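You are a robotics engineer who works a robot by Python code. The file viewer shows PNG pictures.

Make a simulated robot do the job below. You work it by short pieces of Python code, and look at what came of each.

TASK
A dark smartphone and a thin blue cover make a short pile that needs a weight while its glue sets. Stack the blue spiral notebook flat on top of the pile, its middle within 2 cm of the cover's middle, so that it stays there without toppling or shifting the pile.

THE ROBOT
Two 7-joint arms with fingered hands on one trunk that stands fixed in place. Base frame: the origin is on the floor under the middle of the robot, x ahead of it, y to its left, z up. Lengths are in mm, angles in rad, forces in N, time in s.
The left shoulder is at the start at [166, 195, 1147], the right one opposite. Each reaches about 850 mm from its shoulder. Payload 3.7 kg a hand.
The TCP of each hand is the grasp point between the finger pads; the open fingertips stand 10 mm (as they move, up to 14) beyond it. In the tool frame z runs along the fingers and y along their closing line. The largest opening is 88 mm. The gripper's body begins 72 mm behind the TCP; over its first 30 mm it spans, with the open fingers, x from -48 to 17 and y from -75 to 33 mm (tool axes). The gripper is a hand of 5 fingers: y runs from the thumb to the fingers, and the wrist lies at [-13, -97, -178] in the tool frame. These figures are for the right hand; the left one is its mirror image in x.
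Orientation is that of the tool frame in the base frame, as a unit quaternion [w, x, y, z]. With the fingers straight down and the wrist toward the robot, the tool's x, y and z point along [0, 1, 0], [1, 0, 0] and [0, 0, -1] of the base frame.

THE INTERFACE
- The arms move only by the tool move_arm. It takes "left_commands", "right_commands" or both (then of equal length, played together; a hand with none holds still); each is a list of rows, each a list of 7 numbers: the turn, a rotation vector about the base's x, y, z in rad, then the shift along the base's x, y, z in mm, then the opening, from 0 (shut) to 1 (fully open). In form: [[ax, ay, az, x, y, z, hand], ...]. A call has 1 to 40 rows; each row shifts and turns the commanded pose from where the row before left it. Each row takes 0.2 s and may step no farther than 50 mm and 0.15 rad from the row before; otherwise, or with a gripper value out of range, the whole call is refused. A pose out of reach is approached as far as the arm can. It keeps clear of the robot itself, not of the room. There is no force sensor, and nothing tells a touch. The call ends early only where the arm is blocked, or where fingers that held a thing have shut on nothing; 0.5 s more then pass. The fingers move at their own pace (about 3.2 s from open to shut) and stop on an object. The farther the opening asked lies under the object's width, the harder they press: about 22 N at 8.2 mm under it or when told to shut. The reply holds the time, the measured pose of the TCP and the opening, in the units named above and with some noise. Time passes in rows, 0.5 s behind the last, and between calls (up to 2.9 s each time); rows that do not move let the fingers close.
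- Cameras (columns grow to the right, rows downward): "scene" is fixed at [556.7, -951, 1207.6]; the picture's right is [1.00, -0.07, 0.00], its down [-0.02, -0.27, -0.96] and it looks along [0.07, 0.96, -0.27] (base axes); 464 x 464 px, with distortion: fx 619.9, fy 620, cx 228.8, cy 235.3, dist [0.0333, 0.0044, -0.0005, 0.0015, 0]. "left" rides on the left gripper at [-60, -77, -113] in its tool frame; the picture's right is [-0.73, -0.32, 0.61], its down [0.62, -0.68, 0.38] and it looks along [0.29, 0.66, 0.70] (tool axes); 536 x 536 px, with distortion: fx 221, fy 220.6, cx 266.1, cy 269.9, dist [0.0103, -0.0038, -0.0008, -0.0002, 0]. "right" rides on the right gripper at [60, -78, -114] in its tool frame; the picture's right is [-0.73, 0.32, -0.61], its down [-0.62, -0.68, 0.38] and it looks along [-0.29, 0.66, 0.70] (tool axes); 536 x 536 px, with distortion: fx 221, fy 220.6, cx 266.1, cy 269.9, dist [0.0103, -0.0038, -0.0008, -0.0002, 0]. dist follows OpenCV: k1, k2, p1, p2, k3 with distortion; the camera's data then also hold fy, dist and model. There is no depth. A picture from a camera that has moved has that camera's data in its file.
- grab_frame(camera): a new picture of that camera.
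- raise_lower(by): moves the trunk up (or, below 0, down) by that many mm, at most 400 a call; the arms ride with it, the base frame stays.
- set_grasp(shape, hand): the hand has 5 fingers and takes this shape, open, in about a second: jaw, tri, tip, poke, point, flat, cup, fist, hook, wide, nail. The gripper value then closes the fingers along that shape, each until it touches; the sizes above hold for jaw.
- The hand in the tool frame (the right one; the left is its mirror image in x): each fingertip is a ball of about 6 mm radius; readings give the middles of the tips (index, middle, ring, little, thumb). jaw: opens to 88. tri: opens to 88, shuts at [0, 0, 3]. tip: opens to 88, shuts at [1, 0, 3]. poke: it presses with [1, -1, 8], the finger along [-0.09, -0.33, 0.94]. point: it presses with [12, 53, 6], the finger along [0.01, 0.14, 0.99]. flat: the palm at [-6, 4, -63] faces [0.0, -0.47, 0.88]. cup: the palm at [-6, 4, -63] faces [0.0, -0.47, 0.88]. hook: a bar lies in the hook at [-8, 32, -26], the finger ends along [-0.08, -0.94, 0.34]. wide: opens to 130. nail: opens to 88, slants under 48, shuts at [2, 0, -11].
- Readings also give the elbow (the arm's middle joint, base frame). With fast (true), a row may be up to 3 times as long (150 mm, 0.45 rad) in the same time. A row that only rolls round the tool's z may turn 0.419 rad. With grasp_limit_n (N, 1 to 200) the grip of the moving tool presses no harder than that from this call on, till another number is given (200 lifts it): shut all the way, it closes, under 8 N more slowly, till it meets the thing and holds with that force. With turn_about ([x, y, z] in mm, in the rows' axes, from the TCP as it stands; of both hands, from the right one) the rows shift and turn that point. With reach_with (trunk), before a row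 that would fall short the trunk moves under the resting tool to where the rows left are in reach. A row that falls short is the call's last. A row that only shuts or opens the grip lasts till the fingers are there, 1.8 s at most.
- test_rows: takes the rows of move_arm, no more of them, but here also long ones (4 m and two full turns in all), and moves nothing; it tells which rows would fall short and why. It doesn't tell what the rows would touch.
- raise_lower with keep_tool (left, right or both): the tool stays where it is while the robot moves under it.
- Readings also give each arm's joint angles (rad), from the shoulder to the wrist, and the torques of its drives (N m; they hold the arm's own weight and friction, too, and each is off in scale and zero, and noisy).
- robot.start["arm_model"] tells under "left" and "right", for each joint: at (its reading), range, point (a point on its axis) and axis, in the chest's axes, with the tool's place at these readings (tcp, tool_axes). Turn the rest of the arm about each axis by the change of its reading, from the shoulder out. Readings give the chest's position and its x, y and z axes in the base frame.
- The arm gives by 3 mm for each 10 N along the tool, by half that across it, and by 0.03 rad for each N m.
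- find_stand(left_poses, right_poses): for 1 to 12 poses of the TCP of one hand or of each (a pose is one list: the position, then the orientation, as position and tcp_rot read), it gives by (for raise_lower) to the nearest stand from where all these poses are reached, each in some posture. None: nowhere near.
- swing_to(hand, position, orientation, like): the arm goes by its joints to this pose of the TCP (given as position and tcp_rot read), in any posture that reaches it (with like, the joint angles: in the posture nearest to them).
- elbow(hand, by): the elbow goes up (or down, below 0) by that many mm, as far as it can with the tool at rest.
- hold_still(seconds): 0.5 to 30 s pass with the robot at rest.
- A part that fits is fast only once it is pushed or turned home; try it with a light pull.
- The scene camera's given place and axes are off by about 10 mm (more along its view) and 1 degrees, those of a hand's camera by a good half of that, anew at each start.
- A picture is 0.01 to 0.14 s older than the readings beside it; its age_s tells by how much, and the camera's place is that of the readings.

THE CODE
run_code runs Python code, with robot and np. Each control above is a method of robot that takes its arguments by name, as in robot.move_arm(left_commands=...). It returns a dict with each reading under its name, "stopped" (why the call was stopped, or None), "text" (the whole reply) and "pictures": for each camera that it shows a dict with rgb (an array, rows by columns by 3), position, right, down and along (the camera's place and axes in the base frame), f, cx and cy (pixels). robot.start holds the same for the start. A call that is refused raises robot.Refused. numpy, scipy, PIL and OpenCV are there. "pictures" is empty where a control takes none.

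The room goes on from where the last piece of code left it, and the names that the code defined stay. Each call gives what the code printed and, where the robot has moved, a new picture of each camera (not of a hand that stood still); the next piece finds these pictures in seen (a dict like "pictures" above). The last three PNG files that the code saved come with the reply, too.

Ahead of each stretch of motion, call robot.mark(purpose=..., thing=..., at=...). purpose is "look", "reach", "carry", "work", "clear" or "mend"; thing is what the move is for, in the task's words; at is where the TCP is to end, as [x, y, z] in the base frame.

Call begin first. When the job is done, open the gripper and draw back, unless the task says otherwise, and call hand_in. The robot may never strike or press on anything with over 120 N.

Request:
begin()

```text
The code runs in /workdir/runs/start0.
t: 0.0
left_position: [558.7, -17.6, 1176.0]
left_tcp_rot: [0.0, 0.707, 0.707, 0.0]
left_finger_gap: 87.4
left_shape: jaw
left_fingertips: [[-5.1, 48.5, 2.1], [8.3, 50.0, 3.1], [23.0, 50.6, -0.2], [35.9, 48.4, -16.3], [0.2, -50.5, 0.8]]
left_joint angles: [2.149, 0.311, -1.089, 1.932, 1.232, -2.011, 1.436]
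left_joint torques: [21.82, 0.29, 5.28, -1.48, -0.63, 0.21, 0.03]
left_elbow: [482.9, 272.0, 1215.4]
right_position: [453.5, -419.5, 1113.9]
right_tcp_rot: [0.001, 0.707, 0.707, -0.001]
right_finger_gap: 87.6
right_shape: jaw
right_fingertips: [[5.2, 49.2, 2.7], [-9.1, 50.1, 3.1], [-23.2, 50.5, -0.1], [-35.8, 48.3, -15.4], [0.1, -50.6, 1.6]]
right_joint angles: [1.138, 2.258, -0.611, 2.224, 1.96, -0.829, 0.246]
right_joint torques: [1.46, 8.78, 6.25, -3.81, 0.05, 0.44, 0.03]
right_elbow: [46.6, -463.3, 1308.3]
trunk travel left (down, up): [-169.0, 246.0]
chest position: [148.2, 0.1, 1155.0]
chest axes: [[0.9205, 0.0, -0.3906], [0.0, 1.0, 0.0], [0.3906, 0.0, 0.9205]]
at 0 s; pictures: scene, right, left
```

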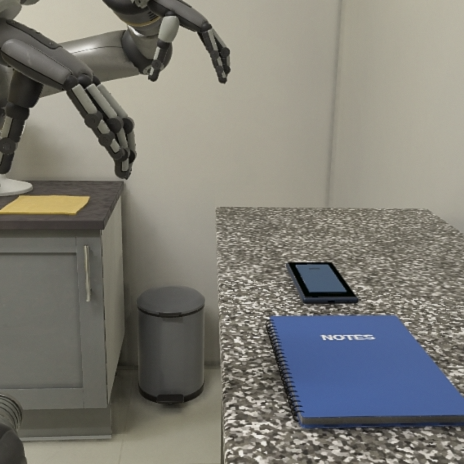

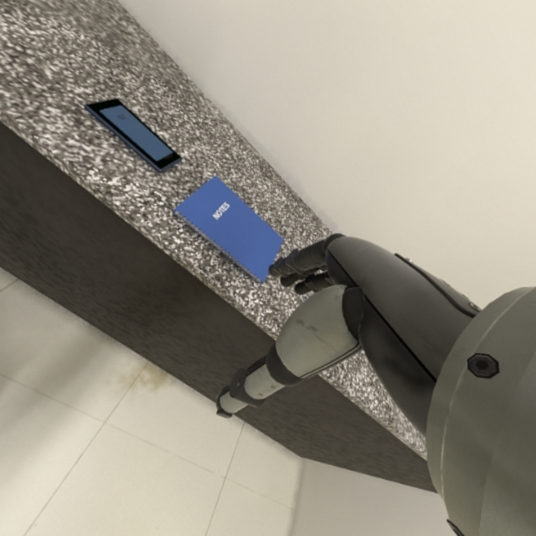

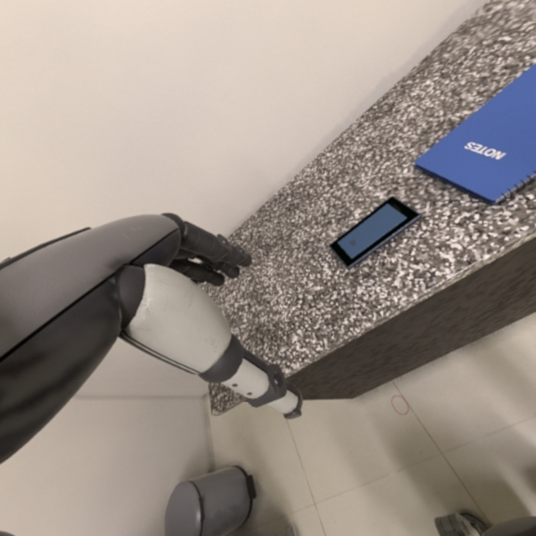

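```python
import cv2, os, json
from PIL import Image
S=robot.start
print(S.keys())
for k,v in S['pictures'].items():
    print(k,{a:b for a,b in v.items() if a!='rgb'})
print(S['arm_model'])
print(os.listdir('.'))
def crop(p,box,sc,name):
    im=Image.fromarray(np.asarray(p['rgb'],dtype=np.uint8)).crop(box)
    im=im.resize((im.width*sc,im.height*sc),Image.BICUBIC); im.save(name)
P=S['pictures']
crop(P['scene'],(244,240,464,450),5,'a.png')
crop(P['right'],(70,80,310,300),5,'b.png')
crop(P['left'],(310,50,536,280),5,'c.png')
```

```text
dict_keys(['stopped', 'text', 't', 'left_position', 'left_tcp_rot', 'left_finger_gap', 'left_shape', 'left_fingertips', 'left_joint angles', 'left_joint torques', 'left_elbow', 'right_position', 'right_tcp_rot', 'right_finger_gap', 'right_shape', 'right_fingertips', 'right_joint angles', 'right_joint torques', 'right_elbow', 'trunk travel left (down, up)', 'chest position', 'chest axes', 'pictures', 'arm_model'])
scene {'position': array([ 556.7, -951. , 1207.6]), 'right': array([ 0.9974, -0.0721,  0.    ]), 'down': array([-0.0195, -0.2696, -0.9628]), 'along': array([ 0.0694,  0.9603, -0.2703]), 'f': 619.9, 'cx': 228.8, 'cy': 235.3, 'fy': 620.0, 'dist': array([ 0.0333,  0.0044, -0.0005,  0.0015,  0.    ]), 'model': 'radial', 'age_s': 0.043}
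right {'position': array([ 375.3, -360.2, 1227.2]), 'right': array([ 0.324 , -0.7255,  0.6071]), 'down': array([-0.6808, -0.6244, -0.3829]), 'along': array([ 0.6569, -0.2892, -0.6963]), 'f': 221.0, 'cx': 266.1, 'cy': 269.9, 'fy': 220.6, 'dist': array([ 0.0103, -0.0038, -0.0008, -0.0002,  0.    ]), 'model': 'radial', 'age_s': 0.043}
left {'position': array([ 481.4,  -76.1, 1288.6]), 'right': array([-0.3228, -0.7255, -0.6078]), 'down': array([-0.6821,  0.6236, -0.382 ]), 'along': array([ 0.6561,  0.2913, -0.6962]), 'f': 221.0, 'cx': 266.1, 'cy': 269.9, 'fy': 220.6, 'dist': array([ 0.0103, -0.0038, -0.0008, -0.0002,  0.    ]), 'model': 'radial', 'age_s': 0.03}
{'left': {'at': [2.1478, 0.3098, -1.08839, 1.93295, 1.23273, -2.0101, 1.43676], 'range': [[-1.15192, 2.96706], [-0.40143, 2.56563], [-2.56563, 2.56563], [0.03491, 2.51327], [-2.86234, 2.86234], [-2.00713, 2.00713], [-3.00197, 3.00197]], 'point': [[20.0, 125.0, 0.0], [20.0, 195.0, 0.0], [99.7, 225.4, 51.9], [284.8, 271.2, 189.0], [276.7, 182.6, 240.5], [212.4, -4.8, 306.8], [260.0, -4.8, 279.2]], 'axis': [[0.0, -1.0, 0.0], [-0.5455, 0.0, 0.8381], [-0.7982, -0.3049, -0.5195], [0.6018, -0.4418, -0.6653], [0.3077, 0.897, -0.3174], [-0.4956, -0.1336, -0.8582], [-0.8659, -0.0001, 0.5001]], 'slides': [False, False, False, False, False, False, False], 'tcp': [371.1, -17.4, 180.9], 'tool_axes': [[-0.0001, 1.0, 0.0], [0.9206, 0.0001, 0.3906], [0.3906, 0.0, -0.9206]]}, 'right': {'at': [1.13726, 2.25933, -0.61104, 2.22372, 1.96018, -0.82833, 0.24592], 'range': [[-1.15192, 2.96706], [-0.40143, 2.56563], [-2.56563, 2.56563], [0.03491, 2.51327], [-2.86234, 2.86234], [-2.00713, 2.00713], [-3.00197, 3.00197]], 'point': [[20.0, -125.0, 0.0], [20.0, -195.0, 0.0], [-37.6, -272.1, 26.6], [-149.5, -462.9, 105.5], [-57.0, -470.3, 149.6], [140.0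, -432.8, 208.2], [187.6, -432.8, 180.7]], 'axis': [[0.0, -1.0, 0.0], [-0.42, 0.0, -0.9075], [-0.5766, -0.7722, 0.2669], [-0.3331, 0.5204, 0.7863], [0.9429, 0.1796, 0.2805], [0.1221, -0.9699, 0.2107], [0.8659, 0.0003, -0.5002]], 'slides': [False, False, False, False, False, False, False], 'tcp': [298.6, -420.2, 82.3], 'tool_axes': [[-0.0003, 1.0, 0.0001], [0.9206, 0.0002, 0.3905], [0.3905, 0.0002, -0.9206]]}}
['now.json', '.link', '.new', '.mark', '.shown', 'printed.txt', 'pics']
at 0 s; pictures: a.png, b.png, c.png
```

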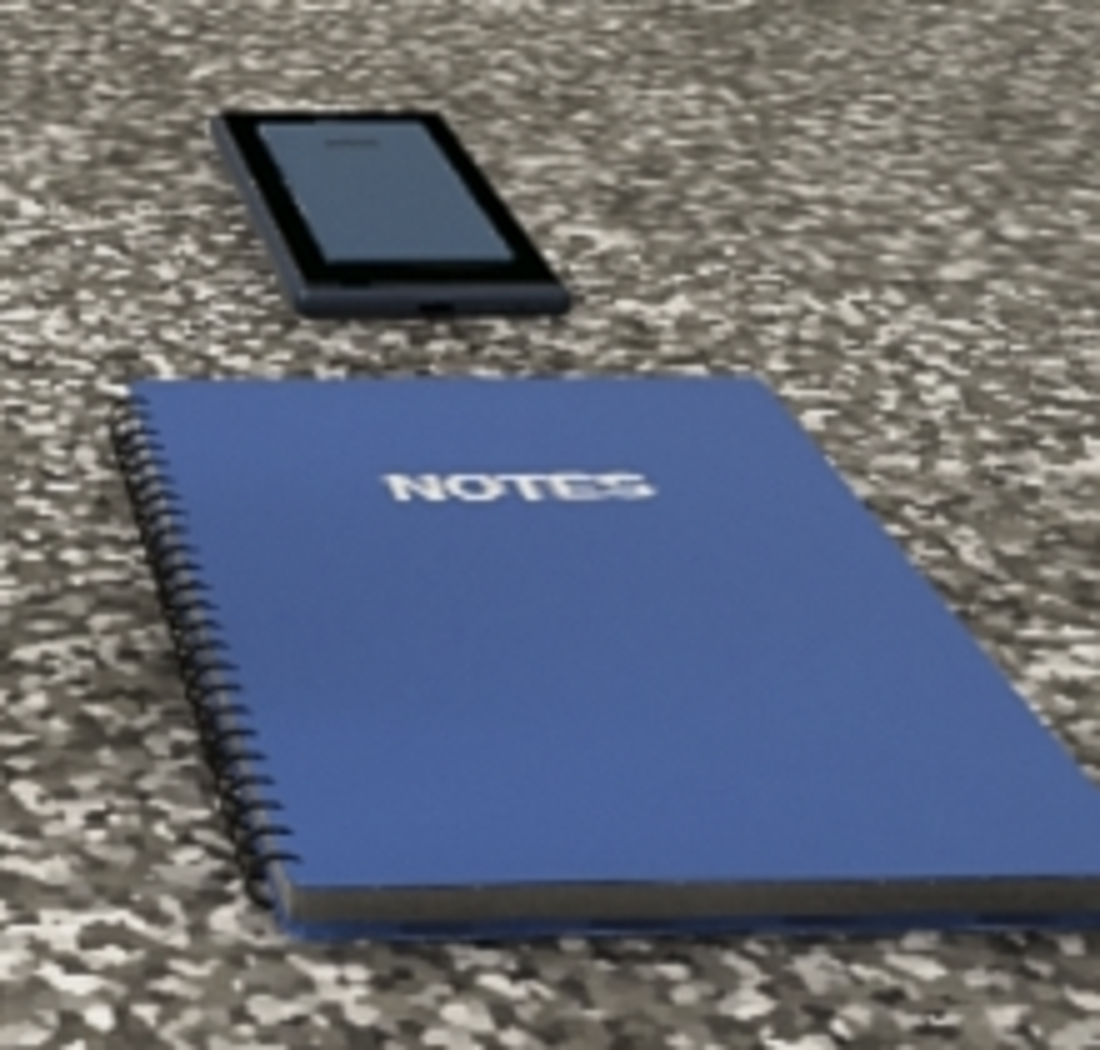

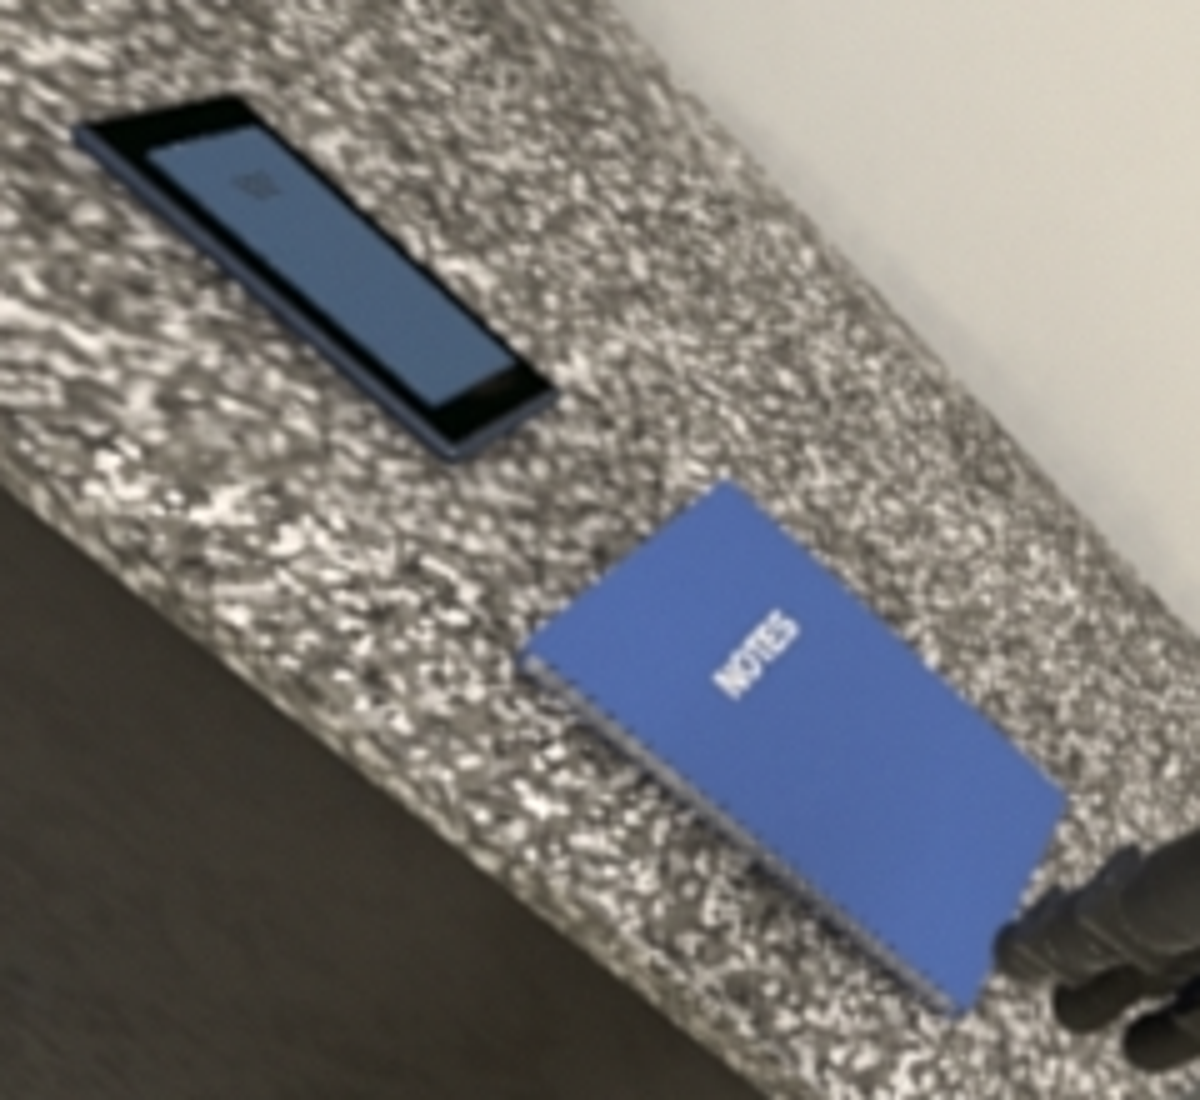

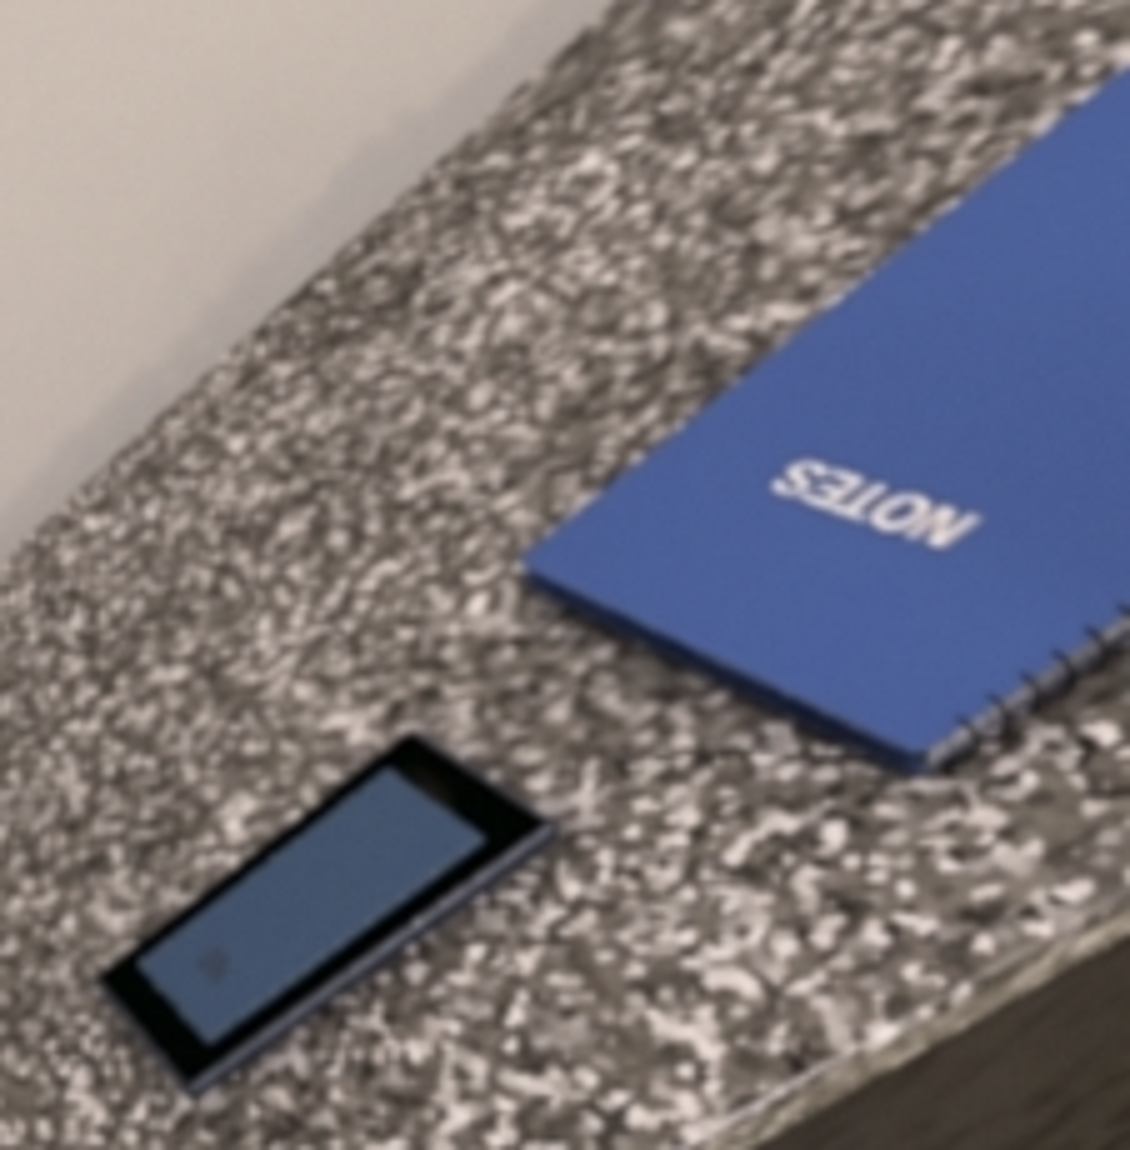

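```python
from scipy.spatial.transform import Rotation as Ro
from scipy.optimize import least_squares
np.set_printoptions(precision=1,suppress=True,linewidth=160)
def KD(p): return np.array([[p['f'],0,p['cx']],[0,p.get('fy',p['f']),p['cy']],[0,0,1.]]),np.array(p['dist'],float)
def Rc(p):
    R=np.array([p['right'],p['down'],p['along']],float).T
    u,s,vt=np.linalg.svd(R); return u@vt
def ray(p,uv):
    K,D=KD(p); n=cv2.undistortPoints(np.array([[uv]],float),K,D)[0,0]
    d=Rc(p)@np.array([n[0],n[1],1]); return np.array(p['position'],float),d/np.linalg.norm(d)
def proj(p,X):
    K,D=KD(p); Xc=(np.atleast_2d(X)-p['position'])@Rc(p)
    return cv2.projectPoints(Xc.astype(float),np.zeros(3),np.zeros(3),K,D)[0][:,0]
def tri(obs):
    A=np.zeros((3,3));b=np.zeros(3)
    for p,uv in obs:
        o,d=ray(p,uv);M=np.eye(3)-np.outer(d,d);A+=M;b+=M@o
    X=np.linalg.solve(A,b);return X,[np.round(proj(p,X)[0]-uv,1) for p,uv in obs]
def onz(p,uv,z):
    o,d=ray(p,uv);return o+d*(z-o[2])/d[2]
def cv(o,sc,u,v): return np.array([o[0]+(u+.5)/sc-.5,o[1]+(v+.5)/sc-.5])
s=lambda u,v:cv((244,240),5,u,v); r=lambda u,v:cv((70,80),5,u,v); l=lambda u,v:cv((310,50),5,u,v)
OBS={
'nb_near_left':dict(scene=s(131,381),right=r(522,647),left=l(920,755)),
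'nb_far_left':dict(scene=s(758,377),right=r(729,478),left=l(523,563)),
'nb_near_right':dict(scene=s(290,885),right=r(966,1012)),
'ph_near_left':dict(scene=s(219,113),right=r(83,125),left=l(187,1084)),
'ph_far_left':dict(scene=s(438,112),right=r(238,92),left=l(100,979)),
'ph_far_right':dict(scene=s(563,284),right=r(555,387),left=l(412,733)),
'ph_near_right':dict(scene=s(304,285),right=r(453,444),left=l(545,822)),
'c_nl':dict(scene=s(257,124),right=r(146,153),left=l(209,1044)),
'c_fl':dict(scene=s(421,122),right=r(254,126),left=l(136,966)),
'c_fr':dict(scene=s(514,260),right=r(518,361),left=l(388,767)),
'c_nr':dict(scene=s(327,262),right=r(434,409),left=l(487,838)),
'N':dict(scene=s(392,501),right=r(735,700),left=l(980,514)),
}
for k,o in OBS.items():
    X,e=tri([(P[c],uv) for c,uv in o.items()]);print(k,X,e)
    if 'left' in o: print('    LR',tri([(P[c],o[c]) for c in ('left','right')]))
```

```text
nb_near_left [ 649.7 -283.5  912.5] [array([-2.9,  6.8]), array([-0.7, -6.2]), array([ 4.1, -2.5])]
    LR (array([ 657.6, -287.7,  893.5]), [array([0.2, 0.8]), array([ 0.6, -0.3])])
nb_far_left [ 800.  -284.9  910.1] [array([-2. ,  6.5]), array([-0.1, -4.8]), array([ 2.3, -1.8])]
    LR (array([ 813.3, -288.8,  892.5]), [array([0.2, 0.8]), array([ 0.6, -0.3])])
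nb_near_right [ 646.6 -494.6  915.5] [array([-5.3,  4.6]), array([ 1.4, -2.6])]
ph_near_left [707.5 -74.7 907.7] [array([-0.6,  6. ]), array([ -2.8, -10.2]), array([ 3.3, -0.7])]
    LR (array([724.5, -68. , 880.3]), [array([0.3, 1.1]), array([ 1.4, -0.3])])
ph_far_left [773.9 -74.9 906.6] [array([-0.8,  6. ]), array([-2. , -8.9]), array([ 2.6, -1. ])]
    LR (array([793.9, -68.5, 880.3]), [array([0.3, 0.9]), array([ 1.1, -0.3])])
ph_far_right [ 771.9 -216.7  907.1] [array([-2. ,  6.5]), array([ 0.1, -6.1]), array([ 2.4, -1.1])]
    LR (array([ 785.1, -218.2,  887.7]), [array([0.4, 1.3]), array([ 1.2, -0.5])])
ph_near_right [ 705.4 -216.3  909.2] [array([-1.3,  5.9]), array([-0.8, -6.4]), array([ 3.4, -1.2])]
    LR (array([ 717. , -217.8,  889.5]), [array([0.3, 1.1]), array([ 1. , -0.4])])
c_nl [715.7 -89.8 909. ] [array([-1. ,  6.2]), array([-2.2, -9.5]), array([ 2.9, -1. ])]
    LR (array([731.5, -84.5, 883.3]), [array([0.3, 1. ]), array([ 1.2, -0.3])])
c_fl [765.4 -88.7 908.1] [array([-0.8,  6.2]), array([-1.6, -9.1]), array([ 2.8, -0.7])]
    LR (array([785. , -83.2, 881.7]), [array([0.4, 1.3]), array([ 1.5, -0.5])])
c_fr [ 764.2 -202.3  909.2] [array([-0.9,  5.8]), array([-0.7, -6.2]), array([ 2.9, -1.1])]
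    LR (array([ 779.2, -203.2,  888.8]), [array([0.3, 1.1]), array([ 1. , -0.4])])
c_nr [ 713.9 -202.2  909.1] [array([-1.4,  6.4]), array([-0.8, -7.1]), array([ 3.4, -1.2])]
    LR (array([ 726.9, -203.3,  887.5]), [array([0.4, 1.2]), array([ 1.2, -0.5])])
N [ 698.4 -348.1  912.2] [array([-2.2,  6.2]), array([ 0.2, -4.9]), array([ 4.2, -1.6])]
    LR (array([ 707.8, -354.3,  895.3]), [array([0.3, 1.5]), array([ 1.1, -0.5])])
at 0 s; pictures: none, as the robot has not moved
```

```python
from PIL import ImageDraw
def Rq(q): return Ro.from_quat([q[1],q[2],q[3],q[0]]).as_matrix()
def tips(rd,h): return np.array(rd[h+'_position'])+np.array(rd[h+'_fingertips'])@Rq(rd[h+'_tcp_rot']).T
def cropm(p,box,sc,name=None,pts=None,lines=None):
    im=Image.fromarray(np.asarray(p['rgb'],dtype=np.uint8)).crop(box)
    im=im.resize((im.width*sc,im.height*sc),Image.BICUBIC); d=ImageDraw.Draw(im)
    T=lambda X:[( (u-box[0]+.5)*sc-.5,(v-box[1]+.5)*sc-.5) for u,v in proj(p,np.array(X,float))]
    if pts is not None:
        for x,y in T(pts): d.ellipse([x-3,y-3,x+3,y+3],outline='red')
    if lines is not None:
        for L in lines:
            L=np.array(L,float); LL=np.concatenate([np.linspace(L[i],L[i+1],10) for i in range(len(L)-1)])
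            d.line(T(LL),fill='red')
    if name: im.save(name)
    return im
cropm(P['scene'],(0,0,250,200),5,'a.png',np.vstack([tips(S,'left'),tips(S,'right')]))
cropm(P['right'],(190,220,370,440),5,'b.png',tips(S,'right'))
cropm(P['left'],(150,210,330,430),5,'c.png',tips(S,'left'))
print(tips(S,'left'),tips(S,'right'))
```

```text
[[ 607.2  -22.7 1173.9]
 [ 608.7   -9.3 1172.9]
 [ 609.3    5.4 1176.2]
 [ 607.1   18.3 1192.3]
 [ 508.2  -17.4 1175.2]] [[ 502.7 -414.3 1111.2]
 [ 503.6 -428.6 1110.8]
 [ 504.  -442.7 1114.1]
 [ 501.8 -455.3 1129.4]
 [ 402.9 -419.4 1112.3]]
at 0 s; pictures: a.png, b.png, c.png
```

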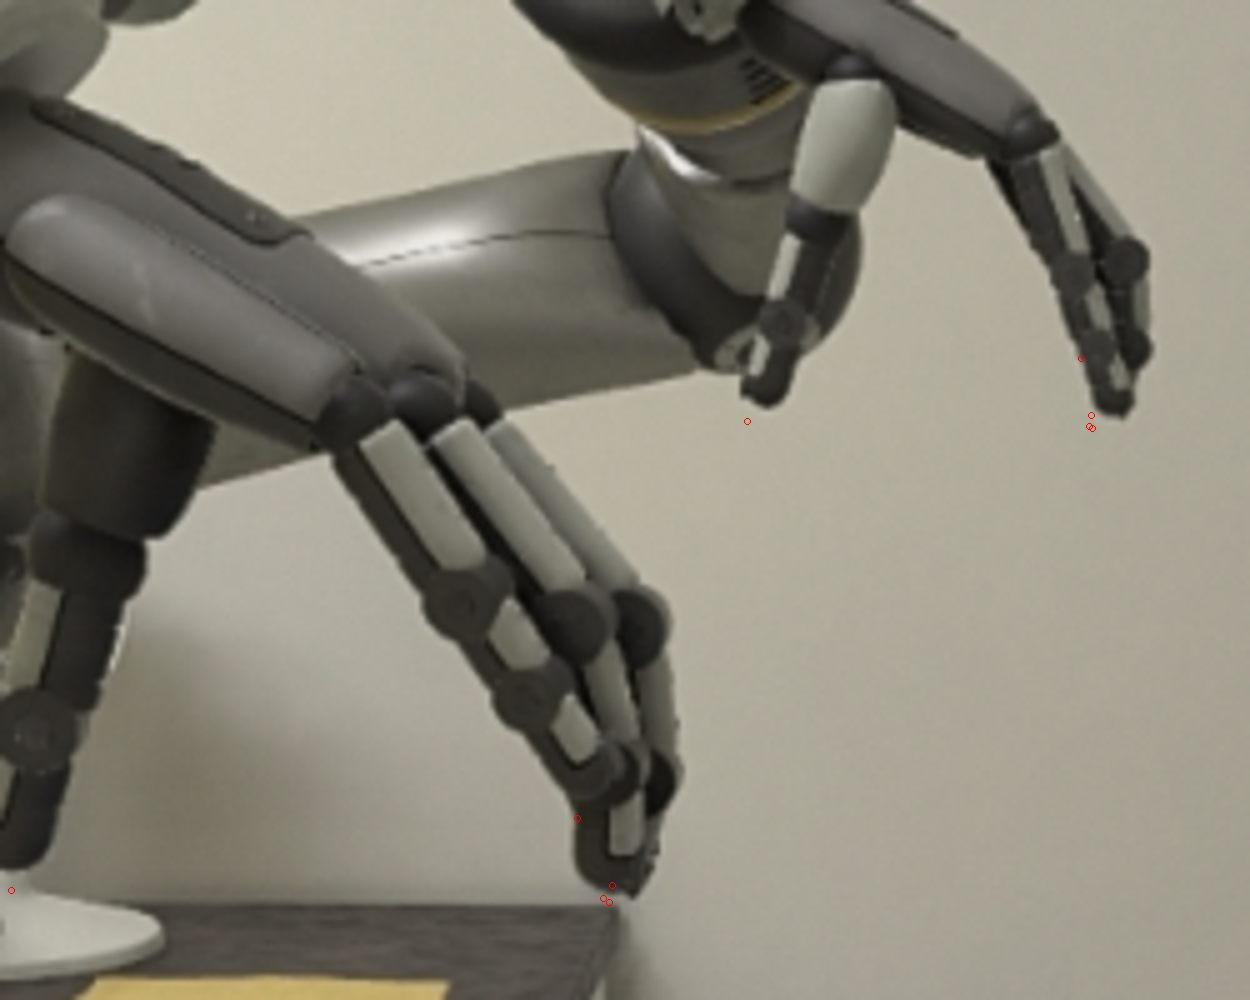

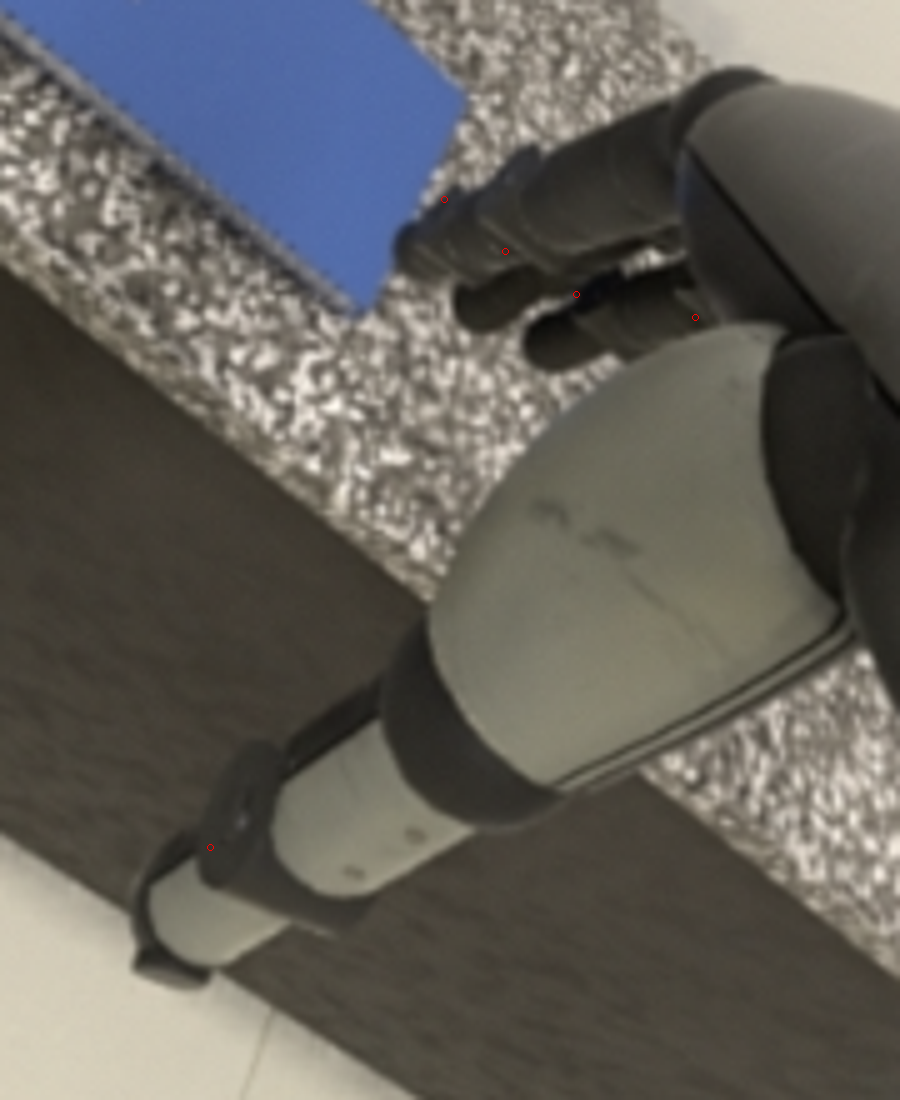

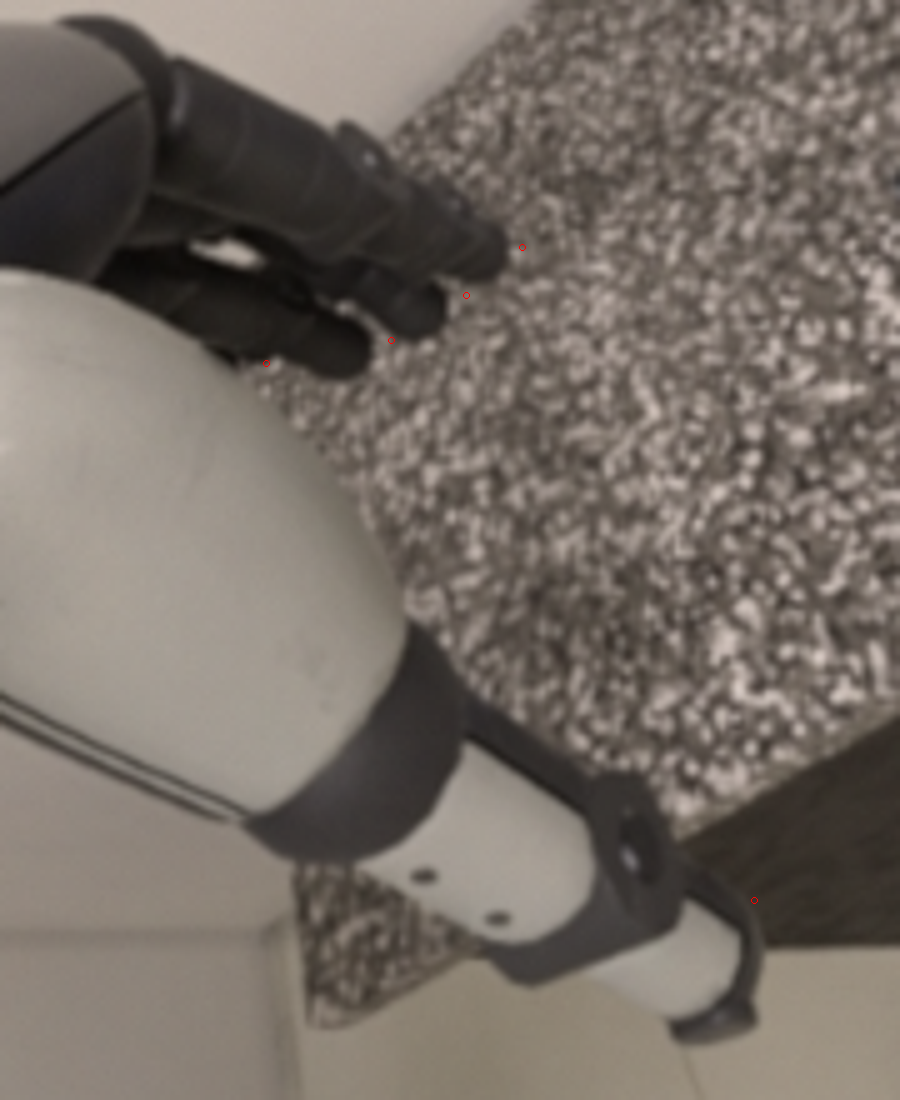

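```python
TL,TR=tips(S,'left'),tips(S,'right')
s0=lambda u,v:cv((0,0),5,u,v); r0=lambda u,v:cv((190,220),5,u,v); l0=lambda u,v:cv((150,210),5,u,v)
KN=[('scene',TL[4],s0(768,388),1),('scene',TL[0],s0(1112,398),1),('scene',TR[4],s0(22,840),1.2),('scene',TR[2],s0(608,858),1.5),
('right',TR[0],r0(422,250),1.2),('right',TR[1],r0(481,304),1.2),('right',TR[2],r0(553,342),1.2),('right',TR[4],r0(183,890),2.5),
('left',TL[0],l0(480,252),1.2),('left',TL[1],l0(417,310),1.2),('left',TL[2],l0(343,350),1.2),('left',TL[4],l0(712,928),2.5)]
def adj(p,x):
    q=dict(p);R=Ro.from_rotvec(x[:3]).as_matrix()@Rc(p)
    q['right'],q['down'],q['along']=R.T;q['position']=np.array(p['position'])+x[3:6];return q
OBS['nb_far_right']=dict(right=r(1071,800))
names=list(OBS);cams=['scene','right','left']
grp=lambda k:0 if k[:2] in('nb','N') else (1 if k[:2]=='ph' else 2)
def unpack(x):
    C={c:adj(P[c],x[6*i:6*i+6]) for i,c in enumerate(cams)}
    z=x[18:21];X={k:np.array([x[21+2*i],x[22+2*i],z[grp(k)]]) for i,k in enumerate(names)}
    return C,z,X
def res(x):
    C,z,X=unpack(x);e=[]
    for i,c in enumerate(cams):
        k=1 if c=='scene' else .6
        e+=list(x[6*i:6*i+3]/(.012*k))+list(x[6*i+3:6*i+6]/(8*k))
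    for k in names:
        for c,uv in OBS[k].items(): e+=list((proj(C[c],X[k])[0]-uv)/.5)
    for c,Xk,uv,sg in KN: e+=list((proj(C[c],Xk)[0]-uv)/sg)
    return np.array(e)
x0=np.r_[np.zeros(18),900,900,900,np.concatenate([onz(P['right'],OBS[k]['right'],900)[:2] for k in names])]
sol=least_squares(res,x0,x_scale='jac');C,z,X=unpack(sol.x)
cov=np.linalg.inv(sol.jac.T@sol.jac)
print(sol.cost,z,np.sqrt(np.diag(cov))[18:25])
for i in range(3): print(np.degrees(sol.x[6*i:6*i+3]),sol.x[6*i+3:6*i+6])
for k in X: print(k,X[k])
print(sol.fun)
```

```text
22.490799862709597 [914.7 912.1 913.2] [1.6 1.6 1.6 1.4 1.  2.2 1.2]
[-0.3 -0.7  0.3] [-0.6  3.7 -4.3]
[ 0.5 -0.1  0.1] [ 2.2  3.4 10.2]
[-0.6 -0.2  0.1] [ 1.1 -3.8 -5.9]
nb_near_left [ 651.1 -282.6  914.7]
nb_far_left [ 799.3 -283.9  914.7]
nb_near_right [ 651.  -492.5  914.7]
ph_near_left [705.7 -76.6 912.1]
ph_far_left [771.  -77.1 912.1]
ph_far_right [ 770.8 -216.6  912.1]
ph_near_right [ 705.3 -215.8  912.1]
c_nl [714.1 -91.2 913.2]
c_fl [762.8 -90.6 913.2]
c_fr [ 762.9 -202.1  913.2]
c_nr [ 713.4 -202.1  913.2]
N [ 699.7 -347.   914.7]
nb_far_right [ 799.3 -495.   914.7]
[-0.4 -1.   0.5 -0.1  0.5 -0.5  1.1 -0.3  0.3  0.5  0.7  2.1 -1.4 -0.4  0.4  0.2 -0.8 -1.2 -0.9  0.9  0.  -0.5 -0.5 -0.7 -0.8  0.2 -0.3  0.5 -1.2 -1.7  0.1
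 -0.2  0.1  0.3  0.9 -0.1 -0.1 -0.3  1.   0.8 -0.  -0.2 -0.4  0.   0.1 -0.7 -1.2 -0.2  1.2 -0.1 -0.9 -0.7  0.8  0.1 -0.3  1.  -0.   1.   0.2  0.2  0.1  0.
  0.   0.4  0.   0.2  0.2 -0.7  0.5  0.1  0.6 -0.3 -0.7  0.8  0.1  0.3  0.1 -0.3  0.2 -0.6  0.5  0.1  0.5 -0.1  0.3 -0.1  0.5  0.9 -0.  -0.  -0.3 -0.  -0.4
 -0.2 -0.5  0.1  1.  -0.2 -0.1  0.3  0.  -0.6 -0.4 -0.2  0.4  0.2 -0.   0.6  1.1 -1.   0.6 -0.2 -1.7  0.7]
at 0 s; pictures: none, as the robot has not moved
```

```python
def avg(cam,n=6):
    fr=[robot.grab_frame(camera=cam) for _ in range(n)]
    ps=[f['pictures'][cam] for f in fr]
    p=dict(ps[0]);p['rgb']=np.mean([q['rgb'] for q in ps],0)
    for k in('position','right','down','along'): p[k]=np.mean([q[k] for q in ps],0)
    return p,fr
A0={}
for c in cams: A0[c],fr=avg(c,4)
print(fr[-1]['text'])
CAL={c:sol.x[6*i:6*i+6].copy() for i,c in enumerate(cams)}
Cs=adj(A0['scene'],CAL['scene'])
cropm(Cs,(280,395,360,440),14,'a.png')
print(A0['scene']['rgb'][412:432,320:340].mean(1))
def ortho(p,z,xr=(540,960),yr=(-560,0),sc=2):
    xs=np.arange(xr[1],xr[0],-1/sc);ys=np.arange(yr[1],yr[0],-1/sc)
    YY,XX=np.meshgrid(ys,xs);W=np.c_[XX.ravel(),YY.ravel(),np.full(XX.size,z)]
    K,D=KD(p);Xc=(W-p['position'])@Rc(p);x=Xc[:,0]/Xc[:,2];y=Xc[:,1]/Xc[:,2];r2=x*x+y*y
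    k=1+D[0]*r2+D[1]*r2*r2
    u=K[0,0]*(x*k+2*D[2]*x*y+D[3]*(r2+2*x*x))+K[0,2];v=K[1,1]*(y*k+D[2]*(r2+2*y*y)+2*D[3]*x*y)+K[1,2]
    bad=(Xc[:,2]<1)|(r2>4);u[bad]=-10
    return cv2.remap(np.asarray(p['rgb'],np.float32),u.reshape(XX.shape).astype(np.float32),v.reshape(XX.shape).astype(np.float32),cv2.INTER_CUBIC).clip(0,255)
Image.fromarray(ortho(Cs,905).astype(np.uint8)).save('b.png')
Image.fromarray(ortho(adj(A0['left'],CAL['left']),905).astype(np.uint8)).save('c.png')
for uv in [(216,208),(219,320),(223,460),(428,209),(463,236)]: print(onz(Cs,uv,905))
```

```text
taken
[[ 72.3  97.3 151.7]
 [ 72.3  97.2 151.4]
 [ 72.8  97.2 150.9]
 [ 74.9  97.5 147.7]
 [ 73.2  90.4 129.3]
 [ 52.1  60.7  81.2]
 [ 61.6  63.3  67.7]
 [ 64.3  63.   59.9]
 [ 61.4  59.7  54.9]
 [ 58.3  56.7  52.3]
 [ 54.6  53.6  51.2]
 [ 49.6  50.5  53.1]
 [ 36.3  40.4  51.1]
 [ 27.1  34.   51.9]
 [ 31.2  39.1  59.2]
 [ 48.8  55.1  71.3]
 [ 42.1  44.6  52.1]
 [ 67.6  66.9  66.7]
 [ 80.1  77.7  74. ]
 [ 83.3  80.1  75.2]]
[616. 302. 905.]
[ 593.1 -269.   905. ]
[ 582.6 -534.2  905. ]
[1057.7  285.9  905. ]
[1042.6   82.   905. ]
at 0 s; pictures: a.png, b.png, c.png
```

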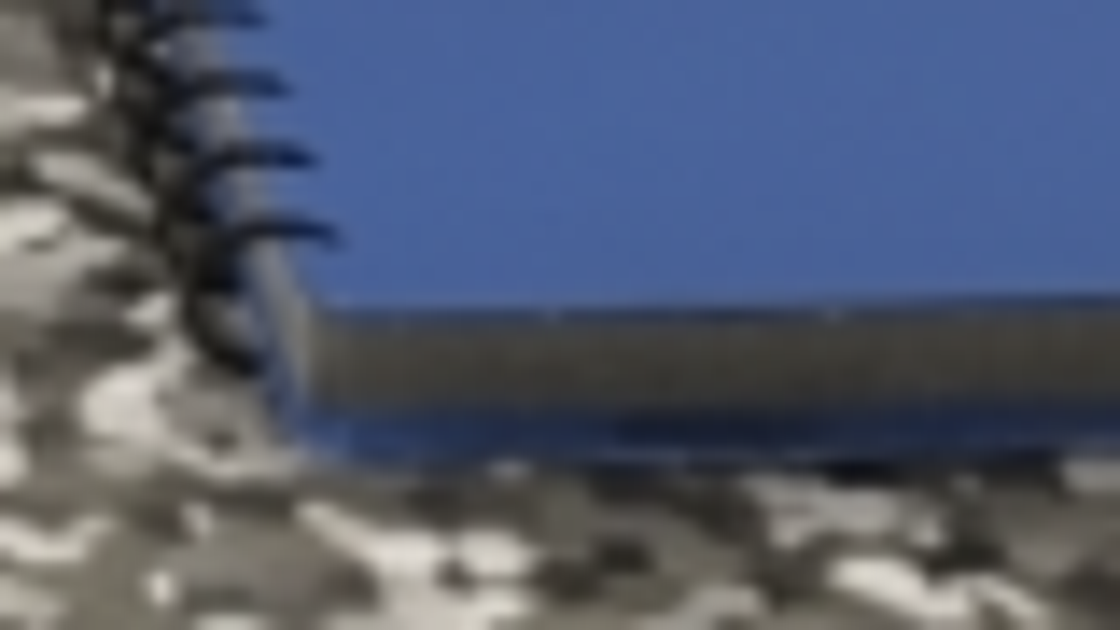

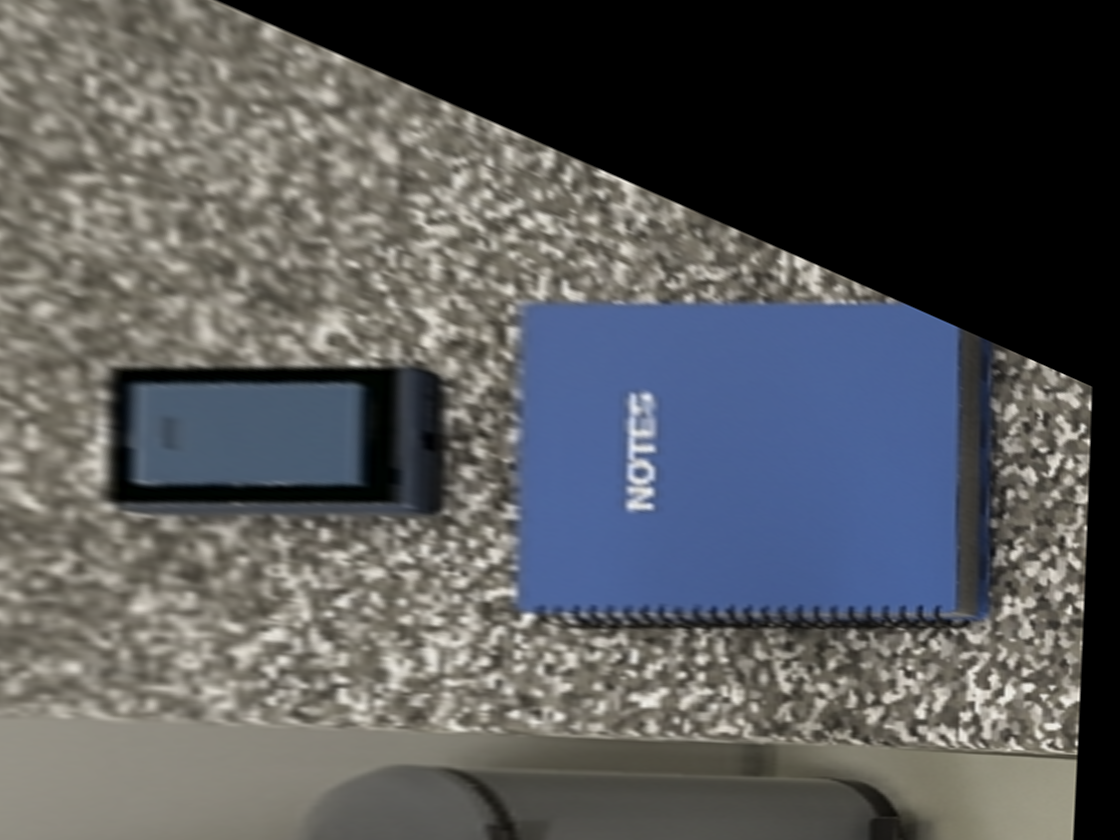

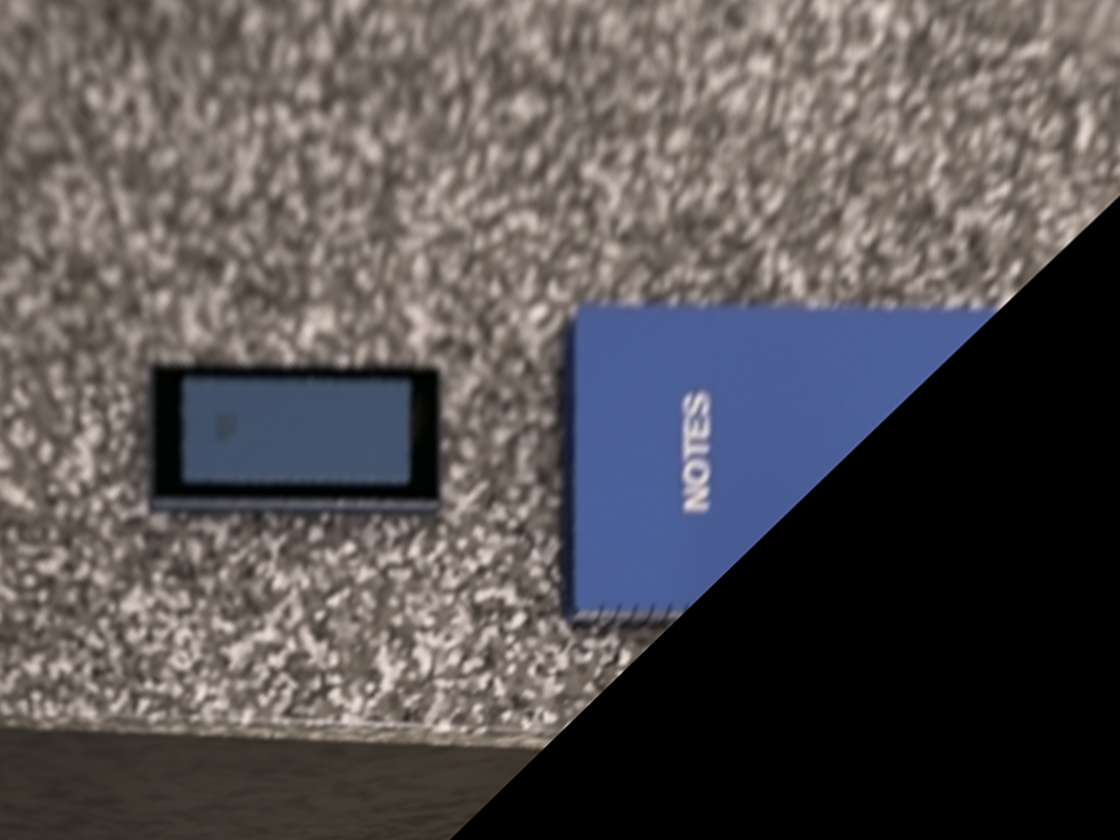

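```python
AM=S['arm_model']
def fk(h,q,rd=S,full=False):
    m=AM[h];R=np.eye(3);t=np.zeros(3);pts=[];axs=[]
    for i in range(7):
        a=np.array(m['axis'][i]);a=a/np.linalg.norm(a);p=np.array(m['point'][i])
        pts.append(R@p+t);axs.append(R@a)
        Ri=Ro.from_rotvec(a*(q[i]-m['at'][i])).as_matrix()
        t=t+R@(p-Ri@p);R=R@Ri
    Cx=np.array(rd['chest axes']).T;c=np.array(rd['chest position'])
    pos=Cx@(R@np.array(m['tcp'])+t)+c;Rt=Cx@R@np.array(m['tool_axes']).T
    if full: return pos,Rt,np.array(pts)@Cx.T+c,np.array(axs)@Cx.T
    return pos,Rt
for h in('left','right'): print(fk(h,S[h+'_joint angles'],full=True)[:3])
def quat(R):
    q=Ro.from_matrix(R).as_quat();return [q[3],q[0],q[1],q[2]]
def orient(h,slant,pitch,yaw=0):
    sg=1 if h=='left' else -1
    R0=np.array([[-sg,0,0],[0,sg,0],[0,0,-1]],float).T
    # pitch: fingers forward (about base y), then slant: fingers inward (about base x)
    return (Ro.from_rotvec([0,0,np.radians(yaw)])*Ro.from_rotvec([-sg*np.radians(slant),0,0])*Ro.from_rotvec([0,-np.radians(pitch),0])).as_matrix()@R0
def tcp_for(h,R,pt,loc): 
    loc=np.array(loc,float).copy()
    if h=='left': loc[0]*=-1
    return np.array(pt)-R@loc
for sl in (30,45,60):
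  for pi,loc in((0,[-2,50,3]),(12,[-16,50,1.5]),(30,[-23,50,0]),(51,[-29.5,49,-8])):
    out=[]
    L=[list(tcp_for('left',orient('left',sl,pi),pt,loc))+quat(orient('left',sl,pi)) for pt in([725,-277,911],[738,-35,920])]
    Rr=[list(tcp_for('right',orient('right',sl,pi),pt,loc))+quat(orient('right',sl,pi)) for pt in([725,-510,911],[738,-257,920])]
    print(sl,pi,np.array(L[0][:3]),robot.find_stand(left_poses=L)['text'],'|',robot.find_stand(right_poses=Rr)['text'])
```

```text
(array([ 561. ,  -16.5, 1177. ]), array([[-0.,  1.,  0.],
       [ 1.,  0.,  0.],
       [ 0.,  0., -1.]]), array([[ 166.6,  125.1, 1147.2],
       [ 166.6,  195.1, 1147.2],
       [ 260.2,  225.6, 1163.9],
       [ 484. ,  271.7, 1218.1],
       [ 496.8,  183.1, 1268.7],
       [ 463.9,   -4.4, 1354.8],
       [ 497. ,   -4.2, 1310.8]]))
(array([ 455.3, -419.8, 1114. ]), array([[-0.,  1., -0.],
       [ 1.,  0.,  0.],
       [ 0., -0., -1.]]), array([[ 166.6, -124.9, 1147.2],
       [ 166.6, -194.9, 1147.2],
       [ 124. , -272.1, 1194.1],
       [  51.9, -463.1, 1310.2],
       [ 154.3, -470.3, 1314.7],
       [ 358.5, -432.6, 1291.8],
       [ 391.6, -432.5, 1247.9]]))
30 0 [ 727.  -318.8  938.6] by: None | by: -100.0
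30 12 [ 740.3 -317.9  940.2] by: None | by: -100.0
30 30 [ 744.9 -314.6  946. ] by: None | by: -100.0
30 51 [ 749.8 -310.5  951. ] by: None | by: 0.0
45 0 [ 727.  -310.2  948.5] by: None | by: -100.0
45 12 [ 740.3 -309.   949.7] by: None | by: -100.0
45 30 [ 744.9 -304.2  954.5] by: None | by: -100.0
45 51 [ 749.8 -299.   958.3] by: None | by: -100.0
60 0 [ 727.  -299.4  955.8] by: None | by: None
60 12 [ 740.3 -297.8  956.7] by: -100.0 | by: -100.0
60 30 [ 744.9 -292.   960.1] by: -100.0 | by: -100.0
60 51 [ 749.8 -286.   962.4] by: -100.0 | by: -100.0
at 0 s; pictures: scene
```

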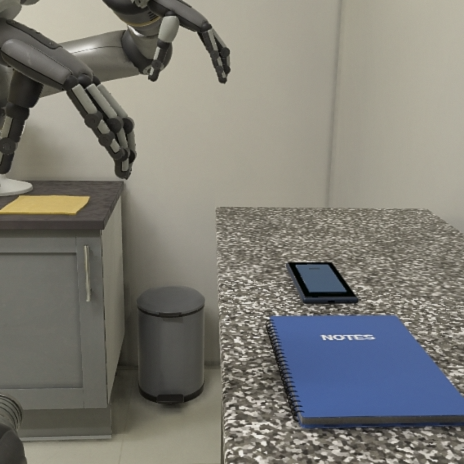

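```python
def pose(h,sl,pi,pt,loc,yaw=0):
    R=orient(h,sl,pi,yaw);return list(tcp_for(h,R,pt,loc))+quat(R)
for h,sl,pi,y,loc in(('left',75,10,-277,[-17,87,-17]),('left',85,10,-277,[-17,87,-17]),('left',85,0,-277,[-8,89,-16]),('right',30,5,-510,[-9,50,2]),('right',20,5,-510,[-9,50,2]),('right',30,12,-510,[-16,50,2]),('right',68,10,-510,[-17,87,-17])):
    print(h,sl,pi,[(x,robot.find_stand(**{h+'_poses':[pose(h,sl,pi,[x,y,911],loc)]})['by']) for x in range(665,850,20)])
```

```text
left 75 10 [(665, -100.0), (685, -100.0), (705, -100.0), (725, -100.0), (745, -100.0), (765, None), (785, None), (805, None), (825, None), (845, None)]
left 85 10 [(665, -100.0), (685, -100.0), (705, -100.0), (725, -100.0), (745, -100.0), (765, -100.0), (785, None), (805, None), (825, None), (845, None)]
left 85 0 [(665, -100.0), (685, -100.0), (705, -100.0), (725, -100.0), (745, -100.0), (765, None), (785, None), (805, None), (825, None), (845, None)]
right 30 5 [(665, -100.0), (685, -100.0), (705, -100.0), (725, -100.0), (745, -100.0), (765, -100.0), (785, -100.0), (805, None), (825, None), (845, None)]
right 20 5 [(665, -100.0), (685, -100.0), (705, -100.0), (725, -100.0), (745, -100.0), (765, -100.0), (785, -100.0), (805, -100.0), (825, None), (845, None)]
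right 30 12 [(665, -100.0), (685, -100.0), (705, -100.0), (725, -100.0), (745, -100.0), (765, -100.0), (785, -100.0), (805, -100.0), (825, None), (845, None)]
right 68 10 [(665, -100.0), (685, -100.0), (705, -100.0), (725, -100.0), (745, None), (765, None), (785, None), (805, None), (825, None), (845, None)]
at 0 s; pictures: scene
```

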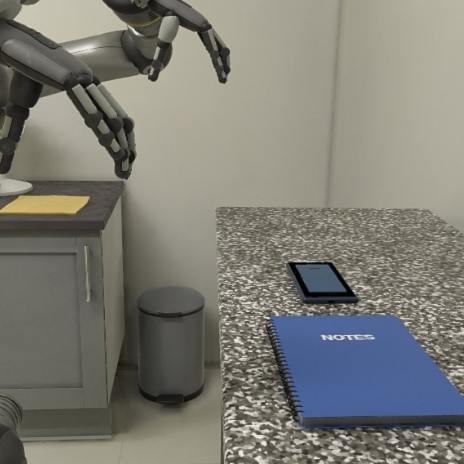

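```python
def ik(h,pos,R,q0,rd=S,w=0.02):
    lo,hi=np.array(AM[h]['range']).T
    q0=np.clip(q0,lo+1e-3,hi-1e-3)
    def f(q):
        p,Rt=fk(h,q,rd);return np.r_[(p-pos)/100,Ro.from_matrix(Rt@R.T).as_rotvec()*2,w*(q-q0)]
    so=least_squares(f,q0,bounds=(lo,hi),max_nfev=60);return so.x,np.linalg.norm(so.fun[:3])*100,np.linalg.norm(so.fun[3:6])/2
def rows_between(p0,R0,p1,R1,n,g=1):
    rv=Ro.from_matrix(R1@R0.T).as_rotvec()
    return [list(rv/n)+list((np.array(p1)-p0)/n)+[g] for _ in range(n)]
np.set_printoptions(precision=2)
for h,sl,pi,pt,loc in(('left',85,10,[640,-180,1080],[-17,87,-17]),('left',85,10,[725,-277,911],[-17,87,-17]),('right',30,8,[620,-510,1080],[-9,50,2]),('right',30,8,[725,-510,911],[-9,50,2])):
    R=orient(h,sl,pi);p=tcp_for(h,R,pt,loc)
    p0=np.array(S[h+'_position']);R0=Rq(S[h+'_tcp_rot'])
    rows=rows_between(p0,R0,p,R,16)
    print(h,pt,robot.test_rows(**{h+'_commands':rows})['text'])
    q=np.array(S[h+'_joint angles'])
    for rw in rows:
        p0=p0+rw[3:6];R0=Ro.from_rotvec(rw[:3]).as_matrix()@R0
        q,e1,e2=ik(h,p0,R0,q)
    print(q,e1,e2,fk(h,q,full=True)[2][[3,5]])
```

```text
left [640, -180, 1080] every row is in reach
left fingertips at the last pose, as now bent (base frame): [[666.0, -198.0, 1116.0], [652.0, -201.0, 1115.0], [638.0, -201.0, 1115.0], [622.0, -188.0, 1118.0], [660.0, -207.0, 1215.0]]
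[ 1.71 -0.02 -0.75  1.43  1.25 -1.48  2.94] 0.0014932882560613416 1.837866575788301e-05 [[ 493.32  168.16 1082.64]
 [ 616.5   -37.47 1277.15]]
left [725, -277, 911] every row is in reach
left fingertips at the last pose, as now bent (base frame): [[750.0, -294.0, 948.0], [737.0, -297.0, 947.0], [722.0, -297.0, 947.0], [707.0, -284.0, 950.0], [745.0, -303.0, 1047.0]]
[ 1.67 -0.35 -0.81  0.6   1.2  -1.08  2.4 ] 0.012612564616395917 3.897854061296783e-05 [[ 463.55   59.58 1075.77]
 [ 701.45 -134.44 1108.11]]
right [620, -510, 1080] every row is in reach
right fingertips at the last pose, as now bent (base frame): [[634.0, -512.0, 1082.0], [620.0, -511.0, 1079.0], [606.0, -511.0, 1080.0], [591.0, -517.0, 1093.0], [629.0, -426.0, 1132.0]]
[-0.01  2.47 -0.07  1.38  2.43 -1.14  1.51] 0.003036457694840991 2.0497836608363695e-05 [[ 298.1  -402.41 1373.62]
 [ 591.45 -471.61 1307.21]]
right [725, -510, 911] every row is in reach
right fingertips at the last pose, as now bent (base frame): [[739.0, -512.0, 914.0], [726.0, -511.0, 911.0], [711.0, -511.0, 912.0], [696.0, -517.0, 925.0], [734.0, -426.0, 964.0]]
[-0.7   2.46  0.31  0.94  2.38 -1.02  1.51] 0.010071100919184565 5.88860691902695e-05 [[ 415.1  -397.47 1241.2 ]
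 [ 696.44 -471.6  1138.21]]
at 0 s; pictures: scene
```

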